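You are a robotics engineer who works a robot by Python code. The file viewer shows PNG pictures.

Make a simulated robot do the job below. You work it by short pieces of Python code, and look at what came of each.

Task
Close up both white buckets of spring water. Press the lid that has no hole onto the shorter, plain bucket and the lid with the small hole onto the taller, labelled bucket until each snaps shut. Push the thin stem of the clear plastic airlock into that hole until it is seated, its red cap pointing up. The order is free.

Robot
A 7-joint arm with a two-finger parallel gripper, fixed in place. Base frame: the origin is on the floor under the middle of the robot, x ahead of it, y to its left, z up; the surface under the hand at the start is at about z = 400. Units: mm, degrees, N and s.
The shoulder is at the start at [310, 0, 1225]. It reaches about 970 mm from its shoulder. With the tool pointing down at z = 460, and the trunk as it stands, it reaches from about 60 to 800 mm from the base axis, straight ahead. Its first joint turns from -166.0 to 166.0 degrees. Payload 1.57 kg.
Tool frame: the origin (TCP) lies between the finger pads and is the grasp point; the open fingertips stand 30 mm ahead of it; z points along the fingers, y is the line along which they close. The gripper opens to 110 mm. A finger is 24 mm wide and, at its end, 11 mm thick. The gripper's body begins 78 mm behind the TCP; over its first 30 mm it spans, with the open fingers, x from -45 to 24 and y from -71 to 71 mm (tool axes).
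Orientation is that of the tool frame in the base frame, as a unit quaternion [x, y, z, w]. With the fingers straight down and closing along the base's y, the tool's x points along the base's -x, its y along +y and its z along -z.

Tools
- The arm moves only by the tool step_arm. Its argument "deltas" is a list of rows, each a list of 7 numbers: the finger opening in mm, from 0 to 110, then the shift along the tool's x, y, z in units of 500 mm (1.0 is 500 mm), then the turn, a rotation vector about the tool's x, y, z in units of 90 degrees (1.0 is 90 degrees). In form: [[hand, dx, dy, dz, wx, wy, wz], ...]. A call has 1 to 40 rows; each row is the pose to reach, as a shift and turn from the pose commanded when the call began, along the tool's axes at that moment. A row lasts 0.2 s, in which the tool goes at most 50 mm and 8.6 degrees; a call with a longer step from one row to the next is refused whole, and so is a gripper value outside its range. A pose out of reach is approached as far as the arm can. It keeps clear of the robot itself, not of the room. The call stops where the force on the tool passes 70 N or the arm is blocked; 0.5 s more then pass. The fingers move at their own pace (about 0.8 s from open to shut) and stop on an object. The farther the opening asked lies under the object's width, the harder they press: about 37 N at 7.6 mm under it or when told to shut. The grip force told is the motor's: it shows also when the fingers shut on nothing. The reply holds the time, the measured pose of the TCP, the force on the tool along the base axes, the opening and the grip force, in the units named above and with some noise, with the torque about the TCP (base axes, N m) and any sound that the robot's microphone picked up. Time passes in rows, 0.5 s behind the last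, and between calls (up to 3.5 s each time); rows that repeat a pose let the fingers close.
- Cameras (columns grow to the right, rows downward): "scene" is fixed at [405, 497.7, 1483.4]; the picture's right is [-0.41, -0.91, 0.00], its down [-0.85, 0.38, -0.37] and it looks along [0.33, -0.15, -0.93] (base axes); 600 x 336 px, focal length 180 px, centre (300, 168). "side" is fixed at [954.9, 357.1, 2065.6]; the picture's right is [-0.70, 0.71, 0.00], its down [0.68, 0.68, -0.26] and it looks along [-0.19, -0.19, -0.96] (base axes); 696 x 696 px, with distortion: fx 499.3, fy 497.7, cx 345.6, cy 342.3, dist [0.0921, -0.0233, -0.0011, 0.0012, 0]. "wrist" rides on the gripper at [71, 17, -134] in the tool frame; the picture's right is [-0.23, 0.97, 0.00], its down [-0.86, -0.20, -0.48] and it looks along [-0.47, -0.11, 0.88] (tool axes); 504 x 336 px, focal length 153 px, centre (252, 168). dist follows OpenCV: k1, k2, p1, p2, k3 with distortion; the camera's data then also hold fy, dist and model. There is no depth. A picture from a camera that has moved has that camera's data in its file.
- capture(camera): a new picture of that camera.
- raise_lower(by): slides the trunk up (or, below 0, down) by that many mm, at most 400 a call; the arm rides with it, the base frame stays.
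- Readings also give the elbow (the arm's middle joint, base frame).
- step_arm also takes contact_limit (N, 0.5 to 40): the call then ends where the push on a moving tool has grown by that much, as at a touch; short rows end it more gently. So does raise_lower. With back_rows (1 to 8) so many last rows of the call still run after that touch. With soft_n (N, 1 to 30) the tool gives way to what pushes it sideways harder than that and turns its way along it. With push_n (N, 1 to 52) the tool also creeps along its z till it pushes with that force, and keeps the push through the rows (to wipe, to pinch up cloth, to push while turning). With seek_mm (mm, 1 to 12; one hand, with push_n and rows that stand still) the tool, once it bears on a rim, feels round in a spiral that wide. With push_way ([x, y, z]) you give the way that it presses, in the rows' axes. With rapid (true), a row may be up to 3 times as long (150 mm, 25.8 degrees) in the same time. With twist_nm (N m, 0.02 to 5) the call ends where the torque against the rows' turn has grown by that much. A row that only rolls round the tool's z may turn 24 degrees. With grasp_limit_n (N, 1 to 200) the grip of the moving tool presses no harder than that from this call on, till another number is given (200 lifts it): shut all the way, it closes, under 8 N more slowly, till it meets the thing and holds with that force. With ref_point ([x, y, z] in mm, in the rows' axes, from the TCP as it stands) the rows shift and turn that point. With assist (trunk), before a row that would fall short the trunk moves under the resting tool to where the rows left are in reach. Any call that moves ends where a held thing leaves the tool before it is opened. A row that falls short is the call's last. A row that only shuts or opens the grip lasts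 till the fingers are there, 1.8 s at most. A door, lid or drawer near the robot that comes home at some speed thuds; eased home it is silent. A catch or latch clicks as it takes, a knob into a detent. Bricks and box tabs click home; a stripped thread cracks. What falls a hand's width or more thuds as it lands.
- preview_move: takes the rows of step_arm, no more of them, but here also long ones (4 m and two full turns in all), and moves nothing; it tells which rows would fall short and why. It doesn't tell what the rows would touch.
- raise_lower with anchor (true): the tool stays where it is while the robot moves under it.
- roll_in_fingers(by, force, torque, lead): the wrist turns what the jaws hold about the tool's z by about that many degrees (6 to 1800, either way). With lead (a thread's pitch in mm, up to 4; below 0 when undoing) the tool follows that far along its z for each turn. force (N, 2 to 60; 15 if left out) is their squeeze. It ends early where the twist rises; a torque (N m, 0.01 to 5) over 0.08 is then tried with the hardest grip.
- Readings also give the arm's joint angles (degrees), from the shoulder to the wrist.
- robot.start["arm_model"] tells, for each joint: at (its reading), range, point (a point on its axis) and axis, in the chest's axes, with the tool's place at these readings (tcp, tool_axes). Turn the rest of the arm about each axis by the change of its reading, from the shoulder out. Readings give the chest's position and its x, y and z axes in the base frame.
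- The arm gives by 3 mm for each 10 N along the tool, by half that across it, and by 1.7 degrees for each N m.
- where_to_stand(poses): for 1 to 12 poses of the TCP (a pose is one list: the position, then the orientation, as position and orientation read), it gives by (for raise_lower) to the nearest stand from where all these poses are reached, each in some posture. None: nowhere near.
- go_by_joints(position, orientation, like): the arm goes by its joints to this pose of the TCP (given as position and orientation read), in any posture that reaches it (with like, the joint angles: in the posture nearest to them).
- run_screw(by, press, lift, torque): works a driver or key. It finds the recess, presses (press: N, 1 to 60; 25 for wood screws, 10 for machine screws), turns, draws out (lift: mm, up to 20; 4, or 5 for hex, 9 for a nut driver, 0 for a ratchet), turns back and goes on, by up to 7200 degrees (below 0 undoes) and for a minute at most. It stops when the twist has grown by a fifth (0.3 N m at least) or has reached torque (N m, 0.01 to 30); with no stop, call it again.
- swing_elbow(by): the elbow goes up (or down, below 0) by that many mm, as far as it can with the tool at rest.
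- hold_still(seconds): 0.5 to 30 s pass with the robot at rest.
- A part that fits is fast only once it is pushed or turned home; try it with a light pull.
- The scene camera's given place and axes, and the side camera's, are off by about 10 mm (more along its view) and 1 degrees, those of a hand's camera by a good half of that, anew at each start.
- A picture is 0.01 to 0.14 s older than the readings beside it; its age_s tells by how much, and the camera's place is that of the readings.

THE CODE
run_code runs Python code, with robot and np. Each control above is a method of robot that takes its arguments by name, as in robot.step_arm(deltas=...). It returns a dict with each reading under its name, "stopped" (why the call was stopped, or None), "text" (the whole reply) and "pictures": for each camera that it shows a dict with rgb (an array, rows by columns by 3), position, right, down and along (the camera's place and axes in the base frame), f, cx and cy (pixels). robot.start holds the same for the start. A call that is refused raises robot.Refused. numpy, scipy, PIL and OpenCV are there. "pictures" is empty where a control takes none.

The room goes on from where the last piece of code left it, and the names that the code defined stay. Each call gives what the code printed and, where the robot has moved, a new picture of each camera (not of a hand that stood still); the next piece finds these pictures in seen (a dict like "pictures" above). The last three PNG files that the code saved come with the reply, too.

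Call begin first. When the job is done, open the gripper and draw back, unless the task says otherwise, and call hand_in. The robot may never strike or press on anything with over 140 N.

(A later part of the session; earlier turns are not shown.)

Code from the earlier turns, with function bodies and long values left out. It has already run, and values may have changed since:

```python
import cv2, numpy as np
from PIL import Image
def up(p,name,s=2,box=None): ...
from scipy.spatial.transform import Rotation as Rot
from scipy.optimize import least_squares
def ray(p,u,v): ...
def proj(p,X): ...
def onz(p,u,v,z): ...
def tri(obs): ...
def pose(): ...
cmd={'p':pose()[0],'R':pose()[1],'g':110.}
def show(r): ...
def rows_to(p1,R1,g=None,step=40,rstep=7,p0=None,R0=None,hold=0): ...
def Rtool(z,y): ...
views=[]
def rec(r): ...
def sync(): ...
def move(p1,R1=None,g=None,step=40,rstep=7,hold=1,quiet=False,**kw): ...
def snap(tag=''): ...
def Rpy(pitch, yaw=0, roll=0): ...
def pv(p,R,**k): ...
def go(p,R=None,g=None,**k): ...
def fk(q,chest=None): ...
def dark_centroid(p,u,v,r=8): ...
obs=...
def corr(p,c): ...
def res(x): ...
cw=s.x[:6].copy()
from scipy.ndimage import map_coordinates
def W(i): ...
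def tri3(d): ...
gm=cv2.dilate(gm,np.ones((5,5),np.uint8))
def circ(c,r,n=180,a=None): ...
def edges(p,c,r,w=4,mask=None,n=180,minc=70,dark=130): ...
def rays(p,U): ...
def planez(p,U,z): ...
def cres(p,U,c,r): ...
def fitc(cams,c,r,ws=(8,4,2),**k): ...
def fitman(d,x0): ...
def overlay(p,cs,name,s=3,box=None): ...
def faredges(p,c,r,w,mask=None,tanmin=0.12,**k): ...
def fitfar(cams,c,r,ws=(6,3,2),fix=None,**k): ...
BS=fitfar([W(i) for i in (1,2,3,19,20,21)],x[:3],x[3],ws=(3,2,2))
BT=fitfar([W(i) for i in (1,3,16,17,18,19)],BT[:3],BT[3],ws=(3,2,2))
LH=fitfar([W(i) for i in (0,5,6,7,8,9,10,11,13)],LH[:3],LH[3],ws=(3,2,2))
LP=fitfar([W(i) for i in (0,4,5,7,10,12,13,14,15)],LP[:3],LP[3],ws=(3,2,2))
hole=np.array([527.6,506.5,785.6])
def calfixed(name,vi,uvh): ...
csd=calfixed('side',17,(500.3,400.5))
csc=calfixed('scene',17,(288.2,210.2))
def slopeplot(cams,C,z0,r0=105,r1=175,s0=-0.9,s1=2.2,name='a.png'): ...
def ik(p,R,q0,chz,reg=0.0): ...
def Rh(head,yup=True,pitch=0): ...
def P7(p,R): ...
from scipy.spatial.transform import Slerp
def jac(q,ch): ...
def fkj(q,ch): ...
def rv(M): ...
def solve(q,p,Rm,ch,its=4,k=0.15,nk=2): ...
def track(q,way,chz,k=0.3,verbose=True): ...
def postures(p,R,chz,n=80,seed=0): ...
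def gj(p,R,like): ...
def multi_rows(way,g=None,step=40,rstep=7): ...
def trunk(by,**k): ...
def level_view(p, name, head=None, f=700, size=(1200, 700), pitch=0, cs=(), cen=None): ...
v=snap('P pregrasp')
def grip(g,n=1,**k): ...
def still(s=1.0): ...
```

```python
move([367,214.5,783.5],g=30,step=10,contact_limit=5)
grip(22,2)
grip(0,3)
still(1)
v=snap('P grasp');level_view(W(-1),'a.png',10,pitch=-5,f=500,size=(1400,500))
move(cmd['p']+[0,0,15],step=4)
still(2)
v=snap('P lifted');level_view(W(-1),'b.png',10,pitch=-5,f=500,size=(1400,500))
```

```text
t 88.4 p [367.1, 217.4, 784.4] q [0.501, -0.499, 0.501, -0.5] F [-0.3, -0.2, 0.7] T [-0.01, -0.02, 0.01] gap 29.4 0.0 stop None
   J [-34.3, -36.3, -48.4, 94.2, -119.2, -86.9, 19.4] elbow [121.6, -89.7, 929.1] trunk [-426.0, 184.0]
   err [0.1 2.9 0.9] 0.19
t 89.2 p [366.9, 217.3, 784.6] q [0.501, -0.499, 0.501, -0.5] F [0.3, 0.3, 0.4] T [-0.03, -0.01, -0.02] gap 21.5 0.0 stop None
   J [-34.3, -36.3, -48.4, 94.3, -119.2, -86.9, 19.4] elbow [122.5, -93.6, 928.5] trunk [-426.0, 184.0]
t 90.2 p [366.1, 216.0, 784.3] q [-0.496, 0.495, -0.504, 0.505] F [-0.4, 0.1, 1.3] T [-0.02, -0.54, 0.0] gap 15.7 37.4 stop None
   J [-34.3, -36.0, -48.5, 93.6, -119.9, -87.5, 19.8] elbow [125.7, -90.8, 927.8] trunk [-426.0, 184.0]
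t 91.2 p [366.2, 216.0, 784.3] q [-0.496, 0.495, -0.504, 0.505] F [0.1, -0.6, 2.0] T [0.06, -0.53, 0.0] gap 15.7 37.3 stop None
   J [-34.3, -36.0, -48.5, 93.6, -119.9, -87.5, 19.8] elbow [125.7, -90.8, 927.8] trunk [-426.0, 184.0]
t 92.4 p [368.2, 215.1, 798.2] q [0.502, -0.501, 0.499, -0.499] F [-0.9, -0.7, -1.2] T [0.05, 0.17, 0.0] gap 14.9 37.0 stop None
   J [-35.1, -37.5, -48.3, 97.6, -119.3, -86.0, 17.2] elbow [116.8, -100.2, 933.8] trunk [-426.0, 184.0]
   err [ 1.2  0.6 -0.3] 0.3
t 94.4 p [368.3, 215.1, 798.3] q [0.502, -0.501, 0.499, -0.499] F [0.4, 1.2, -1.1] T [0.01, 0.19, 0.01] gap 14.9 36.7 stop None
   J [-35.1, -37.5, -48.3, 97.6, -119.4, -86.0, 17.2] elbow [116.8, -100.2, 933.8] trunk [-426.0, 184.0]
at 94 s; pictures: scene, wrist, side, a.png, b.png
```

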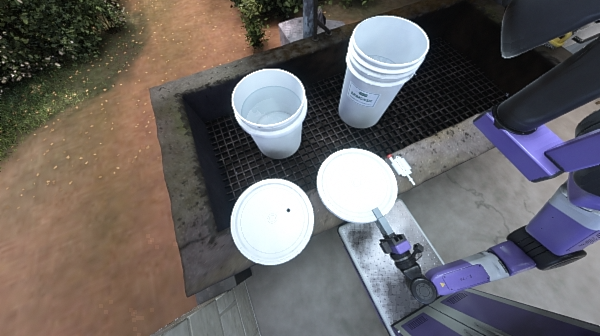

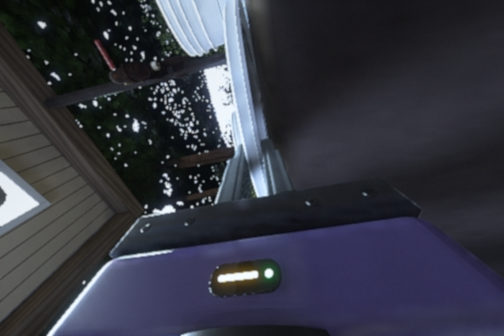

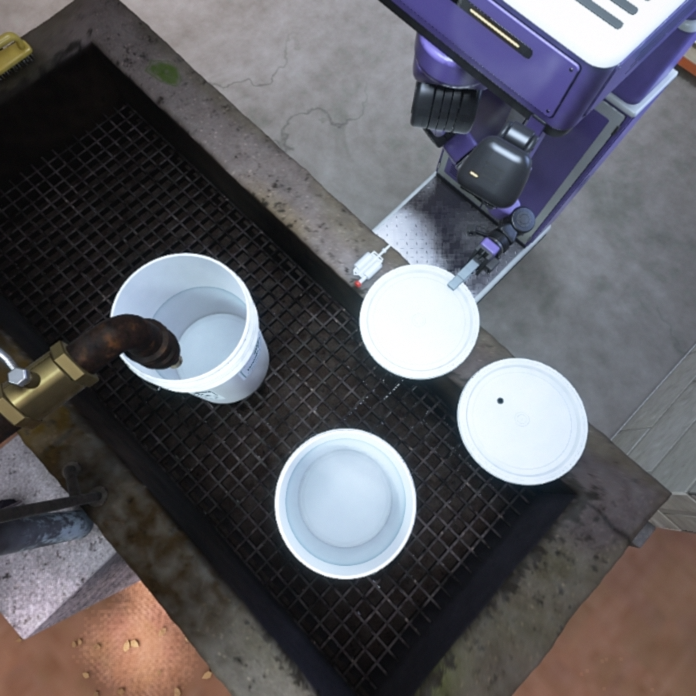

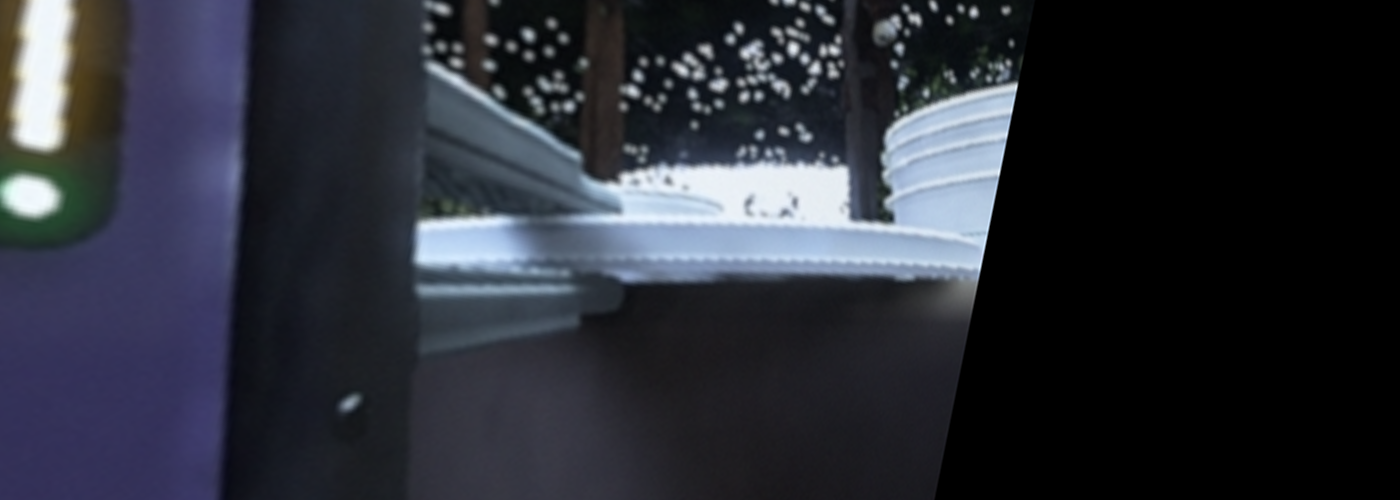

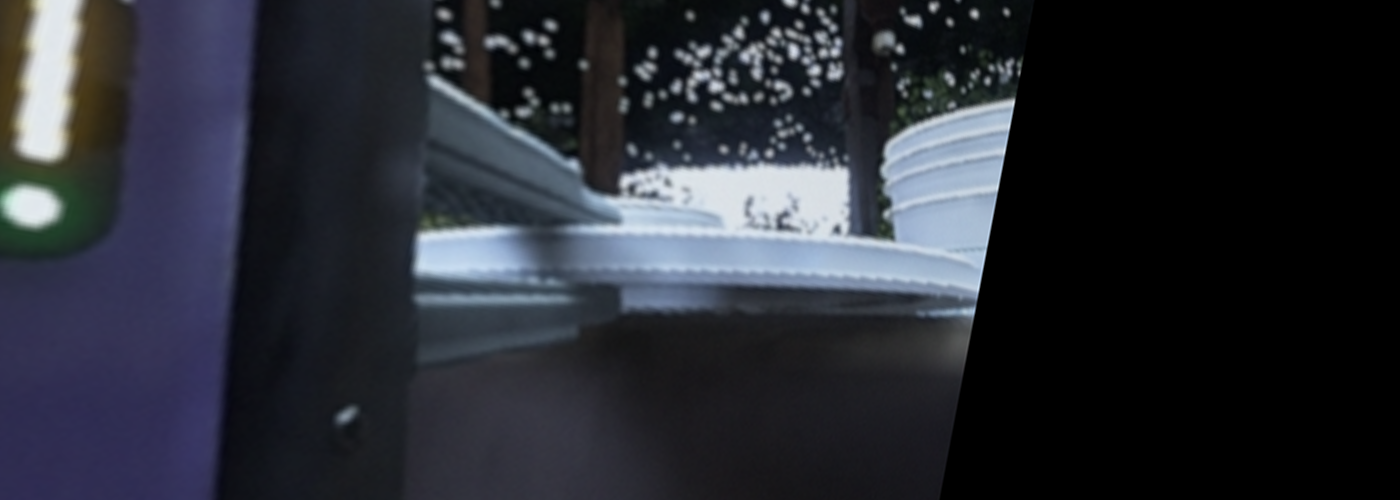

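```python
move(cmd['p']+[0,0,25],step=5)
still(3)
v=snap('P lifted2');level_view(W(-1),'a.png',10,pitch=-0,f=500,size=(1400,500))
def SDv(i=-1): return corr(views[i]['side'],csd)
def SCv(i=-1): return corr(views[i]['scene'],csc)
up(v['side'],'b.png',5,(340,230,520,400))
up(v['scene'],'c.png',8,(300,120,440,250))
```

```text
t 95.8 p [367.9, 216.3, 822.3] q [0.5, -0.499, 0.501, -0.5] F [0.6, -0.7, -2.0] T [0.02, 0.28, 0.03] gap 14.9 36.6 stop None
   J [-35.9, -38.8, -48.9, 102.0, -120.3, -85.5, 13.9] elbow [113.4, -101.7, 936.5] trunk [-426.0, 184.0]
   err [ 0.9  1.8 -1.2] 0.16
t 98.8 p [367.9, 216.3, 822.0] q [0.5, -0.499, 0.501, -0.5] F [0.9, 0.3, -1.2] T [0.03, 0.27, -0.01] gap 14.9 36.9 stop None
   J [-35.9, -38.7, -48.9, 102.0, -120.3, -85.5, 13.9] elbow [113.4, -101.7, 936.5] trunk [-426.0, 184.0]
at 99 s; pictures: scene, wrist, side, a.png, b.png, c.png
```

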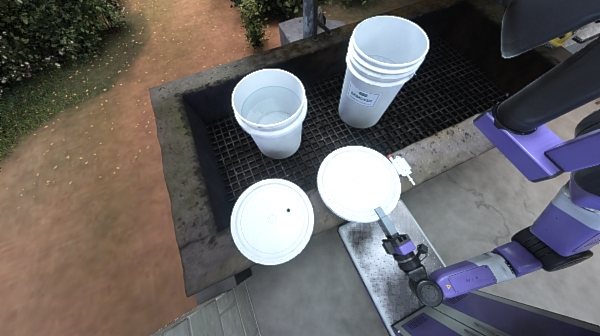

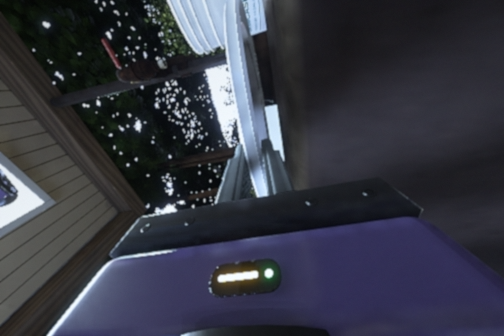

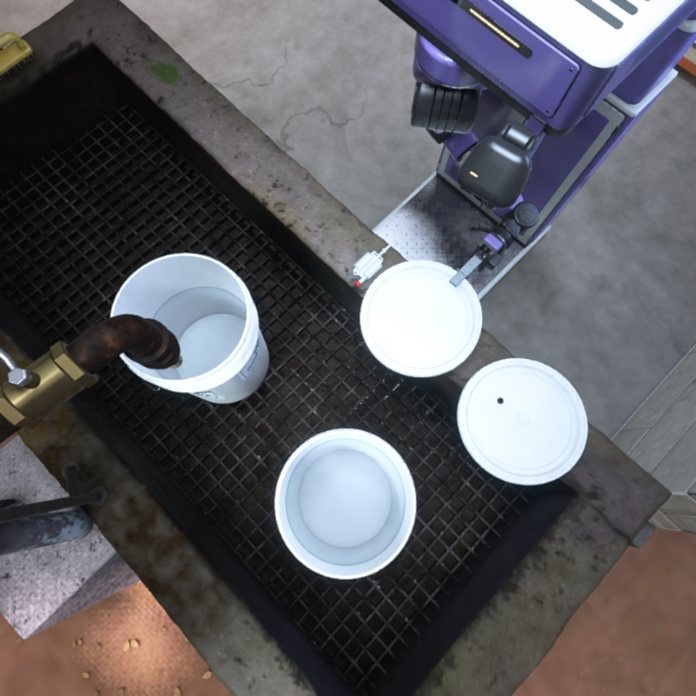

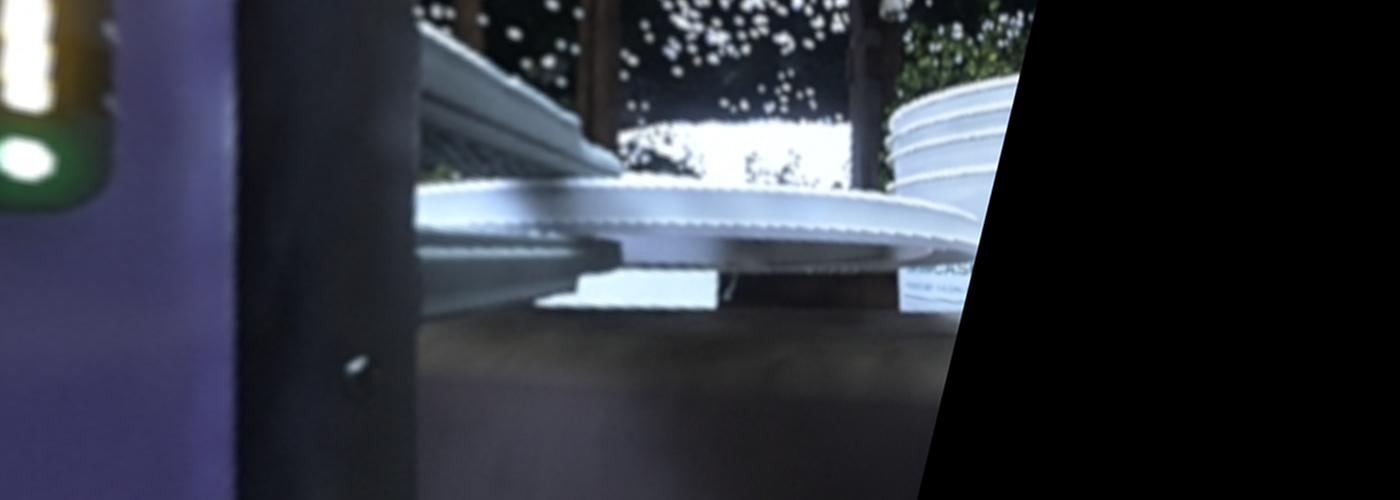

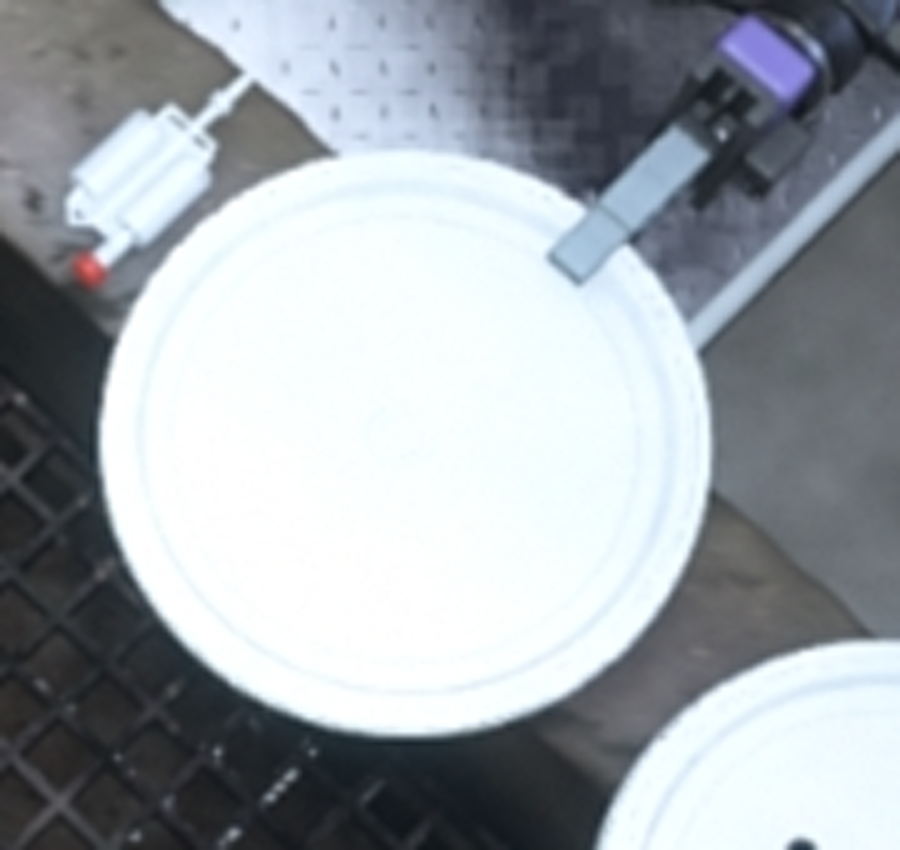

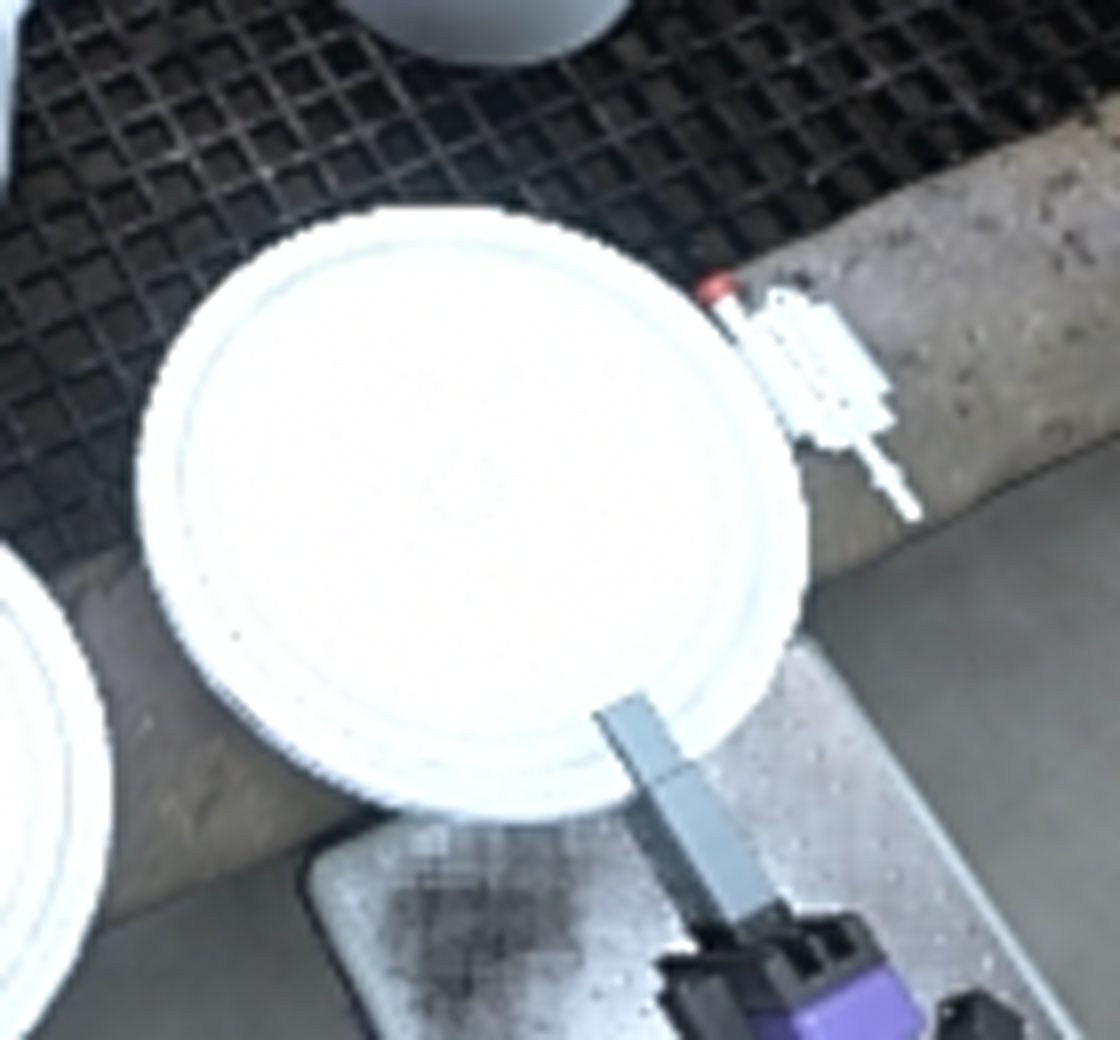

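```python
from scipy.spatial import ConvexHull
PROF=[(156.5,0.0),(157.0,-11.0)]
def lidR(x): return Rot.from_rotvec([x[3],x[4],0],degrees=True)
def lidpts(x,prof=None,n=240):
    return np.vstack([lidR(x).apply(circ([0,0,h],r,n))+x[:3] for r,h in (prof or PROF)])
def hull(p,x,prof=None):
    U=proj(p,lidpts(x,prof));h=ConvexHull(U);return U[h.vertices],h.equations
def sil_edges(p,x,w,mask=None,minc=60,dark=150,step=1.5,prof=None):
    V,_=hull(p,x,prof);V=np.vstack([V,V[:1]]);L=np.r_[0,np.cumsum(np.linalg.norm(np.diff(V,axis=0),axis=1))]
    s=np.arange(0,L[-1],step);U=np.c_[np.interp(s,L,V[:,0]),np.interp(s,L,V[:,1])]
    T=np.roll(U,-2,0)-np.roll(U,2,0);N=np.c_[T[:,1],-T[:,0]];N/=np.linalg.norm(N,axis=1)[:,None];N*=np.sign(((U-U.mean(0))*N).sum(1))[:,None]
    im=p['rgb'].astype(float).mean(2);H,Wd=im.shape;out=[];t=np.arange(-w-2,w+2.01,0.25)
    for k in range(len(U)):
        S=U[k]+t[:,None]*N[k]
        if S.min()<1 or S[:,0].max()>Wd-1 or S[:,1].max()>H-1:continue
        if mask is not None and mask[S[:,1].astype(int),S[:,0].astype(int)].any():continue
        g=map_coordinates(im,[S[:,1]-.5,S[:,0]-.5],order=1)
        d=g[:-4]-g[4:];j=np.argmax(d[6:-6])+6;j0=j+2
        h_=g[max(j0-8,0):j0].max();l_=g[j0:j0+9].min()
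        if h_-l_<minc or l_>dark or h_<190:continue
        md=(h_+l_)/2
        for m in range(j0-5,j0+5):
            if g[m]>=md>g[m+1]:
                out.append(S[m]+(S[m+1]-S[m])*(g[m]-md)/(g[m]-g[m+1]));break
    return np.array(out).reshape(-1,2)
def hres(p,U,x,prof=None):
    _,E=hull(p,x,prof);return (U@E[:,:2].T+E[:,2]).max(1)
def fitlid(cams,x,ws=(4,2,1.5),prior=None,bias=True,prof=None):
    x=np.array(x,float)
    for w in ws:
        E=[(p,sil_edges(p,x,w,gm if p['rgb'].shape[1]==504 else None,prof=prof)) for p in cams];E=[(p,U) for p,U in E if len(U)>8]
        def f(y):
            o=[hres(p,U,y[:5],prof)-y[5+k] for k,(p,U) in enumerate(E)]+[y[5:]/0.03]
            if prior: o+=[np.atleast_1d(prior(y[:5]))]
            return np.concatenate(o)
        s=least_squares(f,np.r_[x,np.zeros(len(E))],loss='soft_l1',f_scale=0.25,diff_step=None,x_scale=1.0);x=s.x[:5]
    print('lid',x.round(2),'bias',s.x[5:].round(2),[(len(U),float(np.median(np.abs(hres(p,U,x,prof)-s.x[5+k])).round(2))) for k,(p,U) in enumerate(E)])
    return x
print('check at rest');fitlid([SDv(17),SCv(17)],[516,215,790.5,0,0]);fitlid([SDv(17),SCv(17)],[526,574,790.5,0,0])
p,R=pose()
x=fitlid([SDv(),SCv()],[517,215,813,0,6])
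level_view(W(-1),'a.png',10,f=500,size=(1400,500),cs=[lidpts(x,[(156.5,0.5)],120),lidpts(x,[(156.5,-15)],120)])
print(R.inv().apply(x[:3]-p))
```

```text
check at rest
lid [ 5.1546e+02  2.1694e+02  7.9526e+02 -5.4000e-01  1.6000e+00] bias [0.26 0.  ] [(212, 0.09), (148, 0.21)]
lid [527.31 574.36 788.11  -0.89   1.87] bias [0.15 0.4 ] [(269, 0.09), (177, 0.14)]
lid [ 5.1478e+02  2.1706e+02  8.2369e+02 -8.2000e-01  5.3800e+00] bias [0.29 0.  ] [(219, 0.09), (135, 0.2)]
[ -0.76074712  -1.40162912 146.87846917]
at 99 s; pictures: a.png
```

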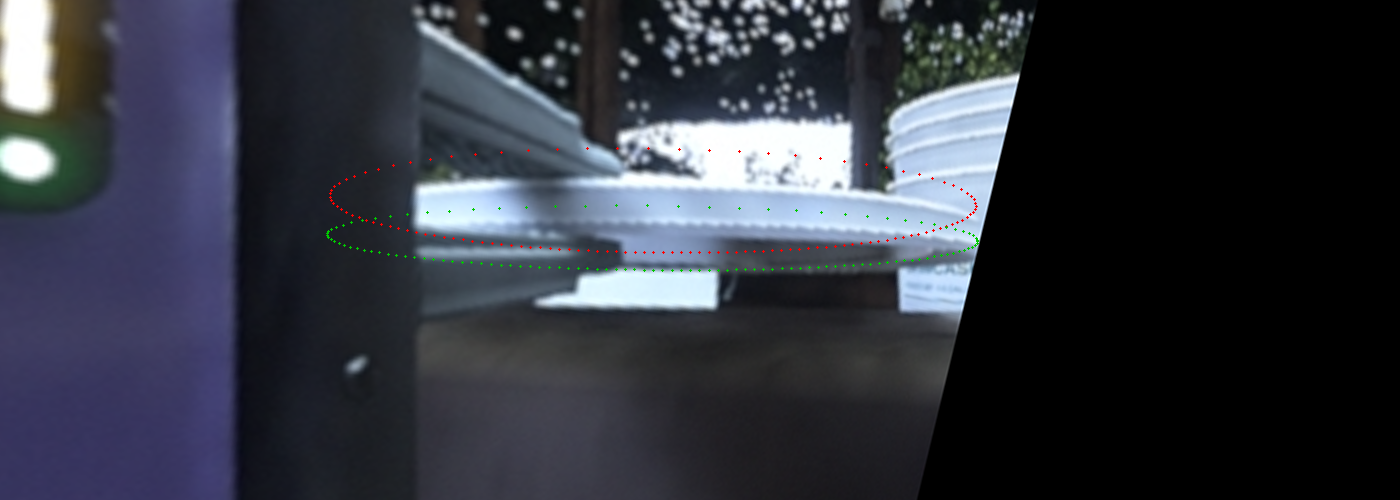

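```python
np.set_printoptions(suppress=True,linewidth=160)
def tor(p,U,c,rc,zc,a):
    d=rays(p,U);t=(zc-p['position'][2])/d[:,2];X=p['position']+d*t[:,None]
    n=X[:,:2]-c[:2];rho=np.linalg.norm(n,axis=1);n/=rho[:,None]
    s=(d[:,:2]*n).sum(1)/-d[:,2]
    mm=(rho-rc)/np.sqrt(1+s*s)-a
    # mm per pixel along the edge normal
    N=np.c_[n,s]/np.sqrt(1+s*s)[:,None]
    k=t/p['f']*np.sqrt((N@p['right'])**2+(N@p['down'])**2)
    return mm/k
data=[]
def addobs(obj,C,lst,far=True):
    for cam,i in lst:
        p={'w':W,'sd':SDv,'sc':SCv}[cam](i)
        U=faredges(p,C[:3],C[3],2.5,gm if cam=='w' else None,tanmin=0.03 if cam=='sd' else 0.12)
        if len(U)>8:data.append((obj,cam,i,U))
fx=[('sd',17),('sc',17)]
addobs('BS',BS,[('w',i) for i in (1,2,3,19,20,21)]+fx)
addobs('BT',BT,[('w',i) for i in (1,3,16,17,18,19)]+fx)
addobs('LH',LH,[('w',i) for i in (0,5,6,7,8,9,10,11,13)]+fx)
addobs('LP',LP,[('w',i) for i in (0,4,5,7,10,12,13,14,15)]+fx)
key={'w':'wrist','sd':'side','sc':'scene'}
pob={'hole':[('w',i,uv) for i,uv in obs['hole'].items()]+[('sd',17,dark_centroid(views[17]['side'],500.3,400.5,5)),('sc',17,dark_centroid(views[17]['scene'],288.2,210.2,5))],
     'Hc':[('w',i,uv) for i,uv in obs['Hc'].items()]+[('sd',17,(522,419))],
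     'Pc':[('w',i,(a/3,b/3)) for i,(a,b) in {13:(793,366),14:(1200,287),10:(1359,231),7:(209,430),4:(625,349)}.items()],
     'cap':[('w',i,(a/3,b/3)) for i,(a,b) in {13:(480,517),14:(774,475),15:(892,352)}.items()]+[('sd',17,(357.8,284)),('sc',17,(389.3,156.3))]}
wv=sorted(set([i for o,c,i,U in data if c=='w']+[i for l in pob.values() for c,i,uv in l if c=='w']))
def unpack(x):
    return dict(c={'w':x[0:6],'sd':x[6:12],'sc':x[12:18]},b={'w':x[18],'sd':x[19],'sc':x[20]},BS=x[21:25],BT=x[25:29],LH=np.r_[x[29:31],x[33:35]],LP=np.r_[x[31:33],x[33:35]],hole=x[35:38],Hc=np.r_[x[29:31],x[38]],Pc=np.r_[x[31:33],x[38]],cap=x[39:42],dv=x[42:].reshape(-1,3))
def resid(x,rep=False):
    m=unpack(x);cams={}
    def cam(c,i):
        if (c,i) not in cams:
            cc=m['c'][c].copy()
            q=corr(views[i][key[c]],cc)
            if c=='w': q['position']=q['position']+m['dv'][wv.index(i)]
            cams[c,i]=q
        return cams[c,i]
    o=[]
    for ob,c,i,U in data:
        C=m[ob];a=3.0 if ob[0]=='B' else 2.0
        r=tor(cam(c,i),U,C,C[3]-a,C[2]-a,a)-m['b'][c]
        if rep:print(ob,c,i,len(U),np.median(r).round(2),np.std(r).round(2),end=' | ')
        o.append(r/0.25*np.sqrt(min(1,20/len(U))))
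    for n,l in pob.items():
        for c,i,uv in l:
            r=proj(cam(c,i),m[n])[0]-uv;o.append(r/(0.25 if n=='hole' else 0.6))
    o+=[x[0:3]/6,x[3:6]/0.6,x[6:9]/12,x[9:12]/1,x[12:15]/12,x[15:18]/1,(x[18:21]-0.3)/0.3,x[42:]/0.4,[(x[33]-791.5)/0.7]]
    return np.concatenate(o)
x0=np.r_[cw,csd,csc,0.3,0.3,0.3,BS,BT,LH[:2],LP[:2],791,156.7,hole,783.5,557.7,27,788,np.zeros(3*len(wv))]
s=least_squares(resid,x0,loss='soft_l1',f_scale=1.5,max_nfev=40);M=unpack(s.x);resid(s.x,True);print()
for k,v_ in M.items():
    if k!='dv':print(k,v_ if isinstance(v_,dict) else np.round(v_,1))
print(np.sqrt(np.diag(np.linalg.inv(s.jac.T@s.jac)))[:42].round(2))
```

```text
BS w 1 93 0.05 0.11 | BS w 2 83 0.0 0.14 | BS w 3 29 -0.05 0.12 | BS w 19 20 -0.07 0.13 | BS w 20 102 -0.05 0.14 | BS w 21 100 -0.02 0.36 | BS sd 17 180 0.1 0.16 | BS sc 17 99 0.0 0.14 | BT w 1 81 -0.04 0.13 | BT w 3 73 0.05 0.12 | BT w 16 39 -0.02 0.1 | BT w 17 80 -0.01 0.1 | BT w 18 93 0.02 0.1 | BT w 19 53 0.06 0.2 | BT sd 17 80 0.01 0.34 | BT sc 17 96 0.04 0.16 | LH w 0 51 -0.02 0.05 | LH w 5 59 0.04 0.11 | LH w 6 98 -0.01 0.11 | LH w 7 108 0.05 0.12 | LH w 8 54 0.0 0.14 | LH w 9 92 0.01 0.12 | LH w 10 102 -0.0 0.12 | LH w 11 115 -0.04 0.16 | LH w 13 18 0.05 0.1 | LH sd 17 104 -0.09 0.16 | LH sc 17 121 -0.01 0.13 | LP w 0 128 0.03 0.16 | LP w 4 112 -0.01 0.11 | LP w 7 55 0.02 0.15 | LP w 13 63 -0.01 0.13 | LP w 14 25 0.02 0.09 | LP w 15 38 0.04 0.15 | LP sd 17 63 -0.02 0.17 | LP sc 17 82 0.08 0.16 | 
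c {'w': array([-3.91922207,  4.18166993,  3.26808251, -0.46733953, -0.09654284, -0.57898942]), 'sd': array([11.71854719,  6.30689949,  2.34797818,  0.33843161,  0.09287498, -0.14815591]), 'sc': array([-1.57981646, -4.48148806, -5.48031961,  0.18815669, -0.94862314,  0.54935373])}
b {'w': np.float64(0.6300896387886341), 'sd': np.float64(0.7658996279203395), 'sc': np.float64(0.4187799976843415)}
BS [975.  397.  908.1 153.3]
BT [ 952.8 -143.1  997.3  151.5]
LH [526.  574.  791.7 156.1]
LP [515.3 215.6 791.7 156.1]
hole [527.6 506.8 786. ]
Hc [526.  574.  784.8]
Pc [515.3 215.6 784.8]
cap [556.2  28.  791.6]
[0.21 0.34 0.38 0.05 0.03 0.03 1.35 2.33 0.7  0.1  0.06 0.03 1.24 1.44 0.98 0.08 0.08 0.04 0.08 0.1  0.11 0.31 0.25 0.54 0.26 0.38 0.28 0.52 0.25 0.22 0.2
 0.21 0.19 0.45 0.19 0.25 0.23 0.69 0.65 0.68 0.73 1.63]
at 99 s; pictures: none, as the robot has not moved
```

```python
cw=M['c']['w'].copy();csd=M['c']['sd'].copy();csc=M['c']['sc'].copy();BS=M['BS'].copy();BT=M['BT'].copy();LH=M['LH'].copy();LP=M['LP'].copy()
PROF=[(156.1,-2.0),(155.5,-0.6),(154.1,0),(156.5,-11.0)]
def mgo(way,g=None,step=20,rstep=4,hold=1,**kw):
    rows=multi_rows(way,g,step,rstep);assert len(rows)+hold<=40,len(rows)
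    t=robot.preview_move(deltas=rows)['text']
    if not t.startswith('every'): print(t);raise RuntimeError('reach')
    r=rec(robot.step_arm(deltas=rows+[rows[-1]]*hold,**kw));show(r)
    if g is not None:cmd['g']=g
    p,R=pose();p1,R1=way[-1];p1=np.array(p1,float)
    if r['stopped'] or np.linalg.norm(p-p1)>12: print('!!',r['text']);sync()
    else: cmd['p'],cmd['R']=p1,R1
    print('   err',(p-p1).round(1),(R*R1.inv()).as_rotvec(degrees=True).round(2))
    return r
trunk(155)
mgo([([600,270,980],Rh(15,False))])
v=snap('carry1')
```

```text
t 101.3 p [366.5, 215.4, 977.8] q [0.5, -0.499, 0.501, -0.5] F [-0.2, -1.0, -2.5] T [-0.02, 0.3, 0.01] gap 14.9 36.4 stop None
   J [-35.4, -39.1, -48.8, 101.9, -120.7, -85.0, 14.3] elbow [110.7, -103.4, 1092.8] trunk [-581.0, 29.0]
t 104.9 p [599.6, 270.4, 979.8] q [0.561, -0.432, 0.429, -0.561] F [-0.5, -0.2, -1.5] T [-0.07, 0.29, -0.03] gap 14.9 36.6 stop None
   J [-41.2, -26.4, -19.1, 110.1, -103.7, -44.4, 7.4] elbow [196.9, -79.6, 1050.9] trunk [-581.0, 29.0]
   err [-0.4  0.4 -0.2] [ 0.15  0.19 -0.  ]
at 105 s; pictures: scene, wrist, side
```

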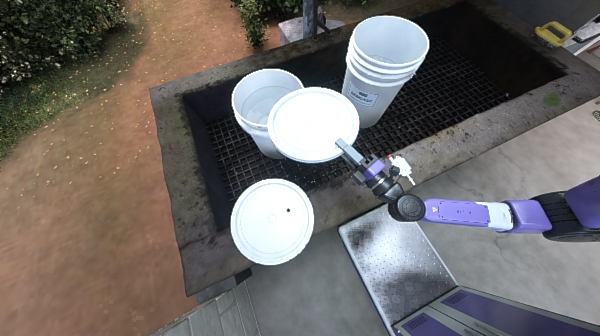

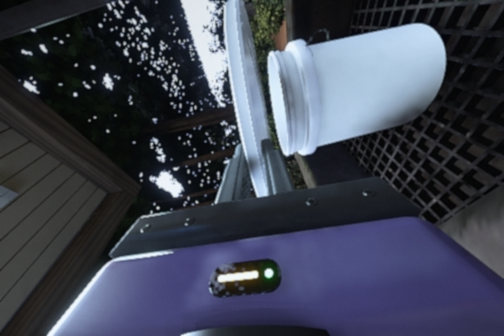

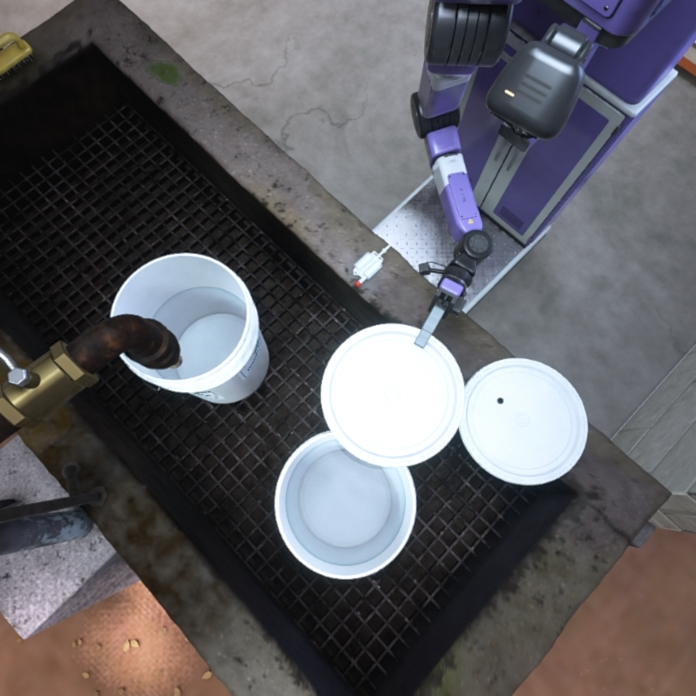

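```python
def lid_prior(p,R,tilt=4.0):
    # height and tilt of the held lid from the hand's pose
    z=R.apply([0,0,1]);h=np.array([z[0],z[1],0]);h/=np.linalg.norm(h);ax=np.cross([0,0,1],h)
    t=tilt-np.degrees(np.arcsin(z[2]));zc=p[2]+8-147.5*np.sin(np.radians(t))-0.6
    return zc,ax[:2]*t
def heldfit(i=-1,tilt=4.0,off=147.5,cams=None):
    p,R=views[i]['p'],views[i]['R'];zc,t=lid_prior(p,R,tilt);c=p+R.apply([0,0,off])
    x=np.r_[c[:2],zc,t]
    cams=cams or [SDv(i),SCv(i)]
    for w in (3,1.5):
        E=[(q,sil_edges(q,x,w,dark=110)) for q in cams];E=[(q,U) for q,U in E if len(U)>8]
        def f(y): return np.concatenate([hres(q,U,y[:5])-y[5+k] for k,(q,U) in enumerate(E)]+[(y[5:]-[M['b']['sd'] if 'dist' in q else M['b']['sc'] for q,U in E])/0.1,[(y[2]-zc)/0.5],(y[3:5]-t)/0.1])
        s=least_squares(f,np.r_[x,np.zeros(len(E))],loss='soft_l1',f_scale=0.25);x=s.x[:5]
    print('lid',x.round(2),'bias',s.x[5:].round(2),[(len(U),float(np.median(np.abs(hres(q,U,x)-s.x[5+k])).round(2))) for k,(q,U) in enumerate(E)],'in tool',R.inv().apply(x[:3]-p).round(1))
    return x
for i in (-2,-1):
    heldfit(i);heldfit(i,cams=[SDv(i)]);heldfit(i,cams=[SCv(i)])
h=np.array([np.cos(np.radians(15)),np.sin(np.radians(15)),0])
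tp=np.r_[BS[:2],0]-147.5*h
mgo([(tp+[0,0,980],Rh(15,False)),(tp+[0,0,958],Rh(15,False))],hold=3)
v=snap('over S');x=heldfit();heldfit(cams=[SDv()])
level_view(W(-1),'a.png',25,f=600,size=(1400,500));up(v['side'],'b.png',5,(255,400,440,600))
```

```text
lid [514.49 215.34 820.07  -0.     3.9 ] bias [0.8  0.55] [(158, 0.08), (109, 0.12)] in tool [  1.    2.2 146.6]
lid [514.13 215.2  819.43  -0.     3.9 ] bias [0.86] [(156, 0.08)] in tool [  1.1   2.9 146.2]
lid [515.   215.16 819.44  -0.01   3.89] bias [0.54] [(109, 0.1)] in tool [  1.1   2.9 147.1]
lid [742.44 310.76 975.13  -1.08   4.  ] bias [0.88 0.8 ] [(200, 0.08), (91, 0.13)] in tool [ -2.    4.3 148.4]
lid [742.8  310.82 976.56  -1.07   4.01] bias [0.79] [(202, 0.08)] in tool [ -2.    2.9 148.8]
lid [740.97 311.18 976.57  -1.08   3.99] bias [0.6] [(89, 0.12)] in tool [ -2.8   2.9 147.1]
t 109.3 p [832.4, 358.3, 958.1] q [0.561, -0.432, 0.429, -0.561] F [1.4, 0.4, -1.4] T [-0.07, 0.31, 0.04] gap 14.9 37.2 stop None
   J [-33.9, 6.3, -13.6, 78.1, -97.7, -32.8, 10.9] elbow [370.9, 51.5, 1031.2] trunk [-581.0, 29.0]
   err [-0.2 -0.5  0.1] [ 0.15  0.19 -0.  ]
lid [975.3  398.09 953.11  -1.09   4.02] bias [0.8  0.43] [(313, 0.07), (96, 0.26)] in tool [ -1.4   4.6 148.3]
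lid [975.27 398.08 954.79  -1.07   4.  ] bias [0.7] [(314, 0.07)] in tool [ -1.4   2.9 148.3]
at 109 s; pictures: scene, wrist, side, a.png, b.png
```

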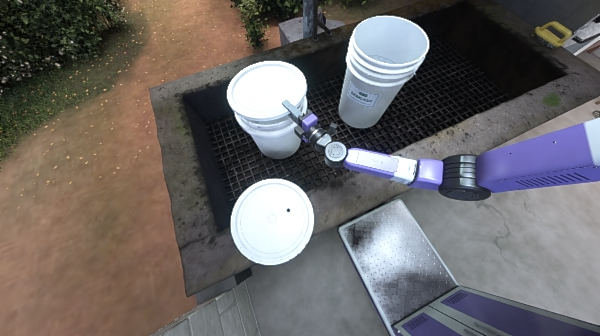

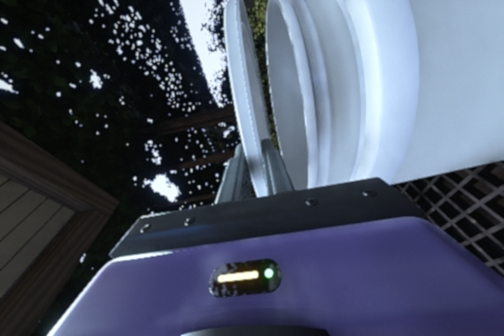

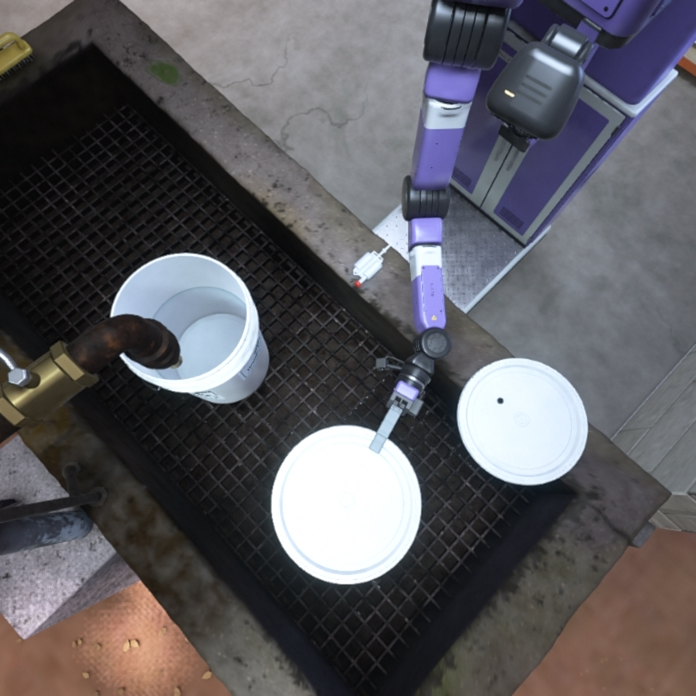

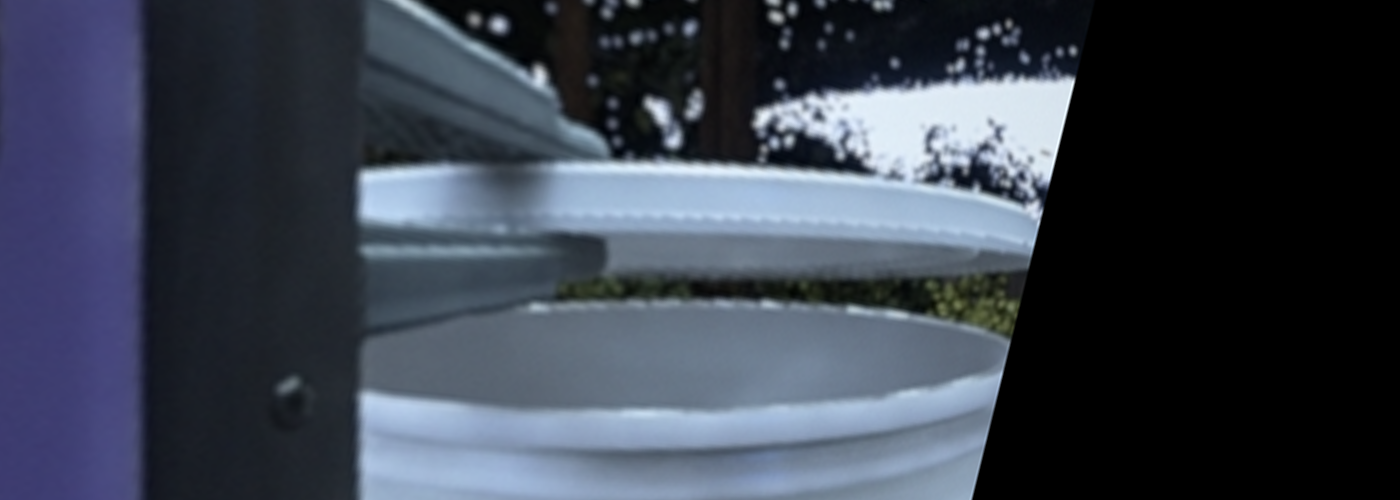

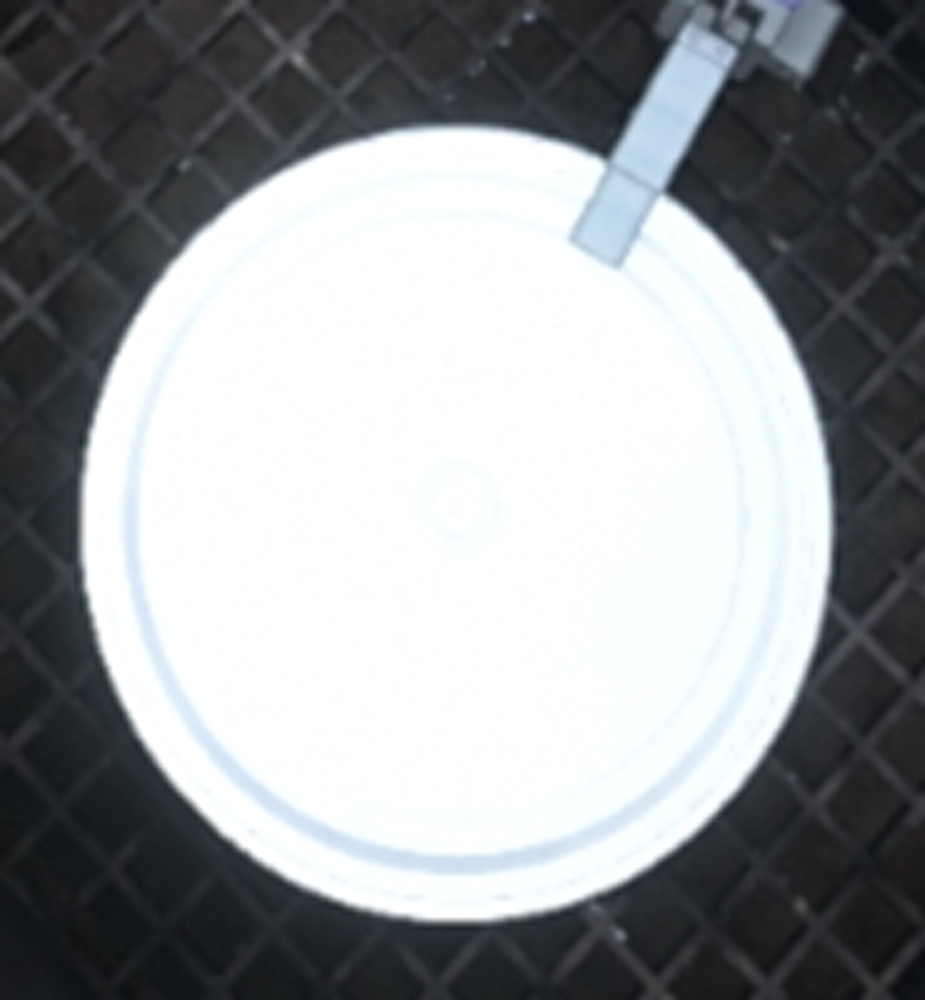

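```python
def brief(r,h=None):
    p,R=pose();T=np.array(r['wrist_torque']);z=R.apply([0,0,1]);ax=np.cross([0,0,1],z);ax/=max(np.linalg.norm(ax),1e-6)
    snd=[l for l in r['text'].split('\n') if 'sound' in l.lower() or 'click' in l.lower() or 'thud' in l.lower()]
    print(p,'F',r['wrist_force'],'Tpitch %.2f Troll %.2f Tz %.2f'%(T@ax,T@z,T[2]),'gap',r['finger_gap'],r['stopped'] or '',snd or '')
    return T@ax
tp=cmd['p']+np.r_[BS[:2]+2*h[:2]-x[:2],0];print(tp)
for z in (946,942,939,936,934):
    r=move(np.r_[tp[:2],z],step=3,hold=4,quiet=True,contact_limit=4);t=brief(r)
    if r['stopped'] or t<0.0:break
v=snap('S low');x=heldfit(cams=[SDv()])
level_view(W(-1),'a.png',25,f=600,size=(1400,500))
```

```text
[834.25351936 358.21075824 958.        ]
[834.3 358.1 945.7] F [0.7, 1.0, -1.8] Tpitch 0.34 Troll -0.02 Tz 0.00 gap 14.9  
[833.4 360.1 942.7] F [0.8, -0.4, -2.0] Tpitch 0.29 Troll 0.00 Tz 0.00 gap 14.9  
[833.1 359.4 940. ] F [1.3, -0.8, -1.4] Tpitch 0.30 Troll -0.08 Tz 0.03 gap 14.9  
[832.9 358.2 936.7] F [-0.2, -0.2, -2.1] Tpitch 0.31 Troll 0.01 Tz -0.02 gap 14.9  
[834.2 359.1 935.5] F [0.0, 0.9, -2.2] Tpitch 0.33 Troll -0.01 Tz -0.02 gap 14.9  
lid [977.26 397.97 932.19  -1.08   4.  ] bias [0.66] [(307, 0.07)] in tool [ -0.5   2.9 148.3]
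at 117 s; pictures: scene, wrist, side, a.png
```

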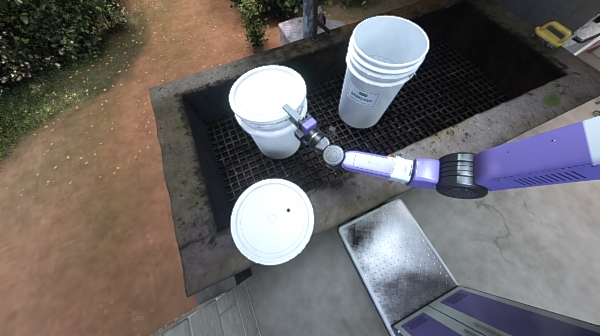

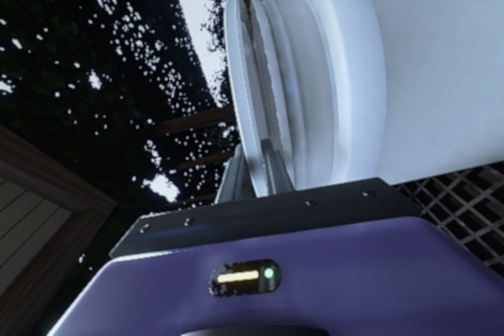

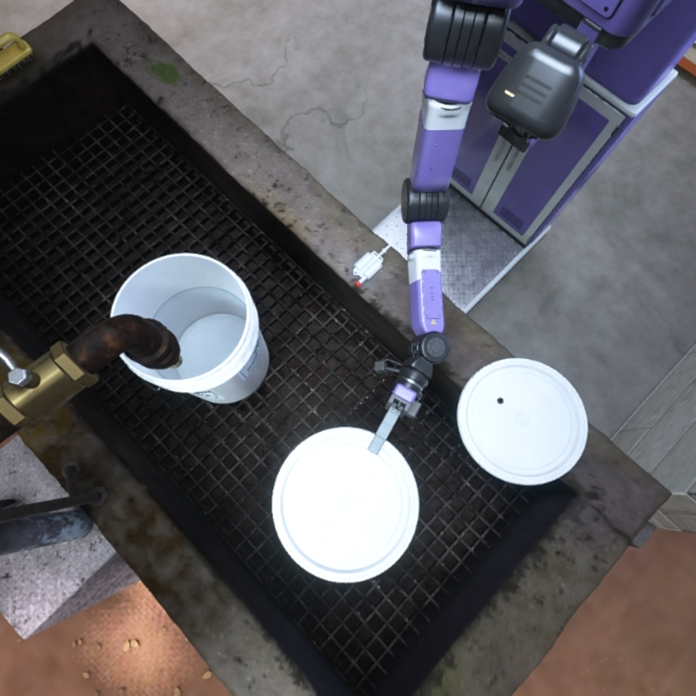

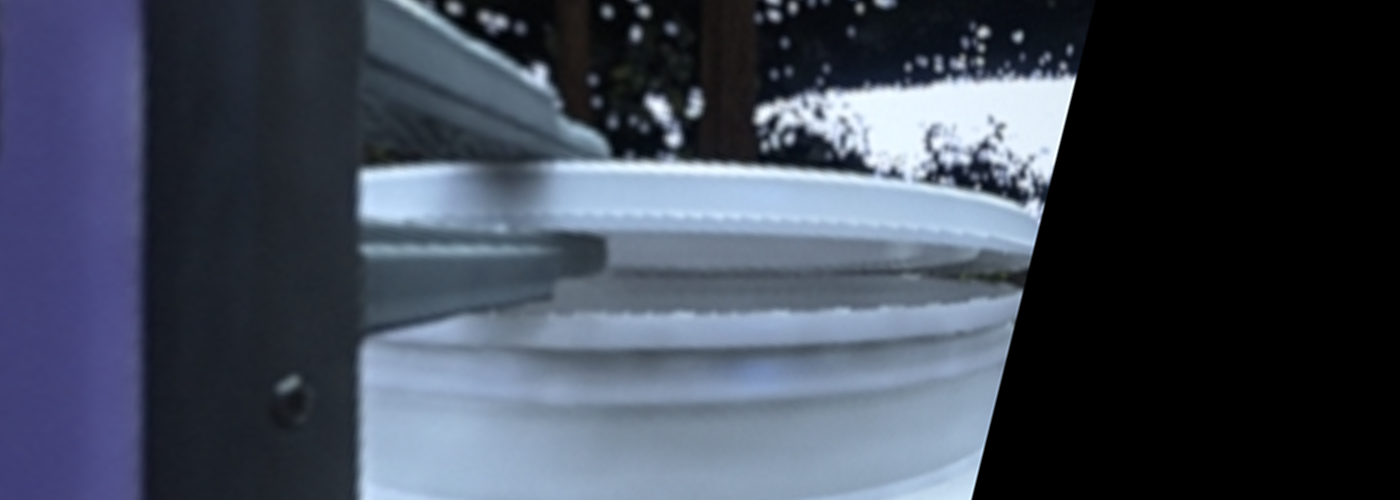

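```python
for pt in (0.5,1.0,1.5,2.0,2.5):
    r=move(np.r_[tp[:2],934],Rh(15,False,pt),hold=4,quiet=True,contact_limit=4);t=brief(r)
    print('   pitch',np.degrees(-np.arcsin(pose()[1].apply([0,0,1])[2])).round(2))
    if r['stopped'] or t<0.15:break
v=snap('S hooked');x=heldfit(cams=[SDv()])
level_view(W(-1),'a.png',25,f=600,size=(1400,500))
```

```text
[834.8 359.7 935.1] F [-0.3, 0.5, -1.6] Tpitch 0.30 Troll -0.00 Tz 0.00 gap 14.9  
   pitch 0.45
[834.3 359.7 935.4] F [0.1, 0.0, -1.5] Tpitch 0.30 Troll -0.01 Tz -0.01 gap 14.9  
   pitch 1.04
[833.3 357.8 934.8] F [0.4, 0.8, -2.3] Tpitch 0.32 Troll 0.00 Tz -0.04 gap 14.9  
   pitch 1.62
[833.6 357.6 935.4] F [0.2, -0.1, -1.0] Tpitch -0.02 Troll -0.02 Tz 0.05 gap 14.9  
   pitch 1.85
lid [976.83 397.89 927.73  -1.52   5.64] bias [0.67] [(305, 0.07)] in tool [ -1.7   2.9 148.9]
at 122 s; pictures: scene, wrist, side, a.png
```

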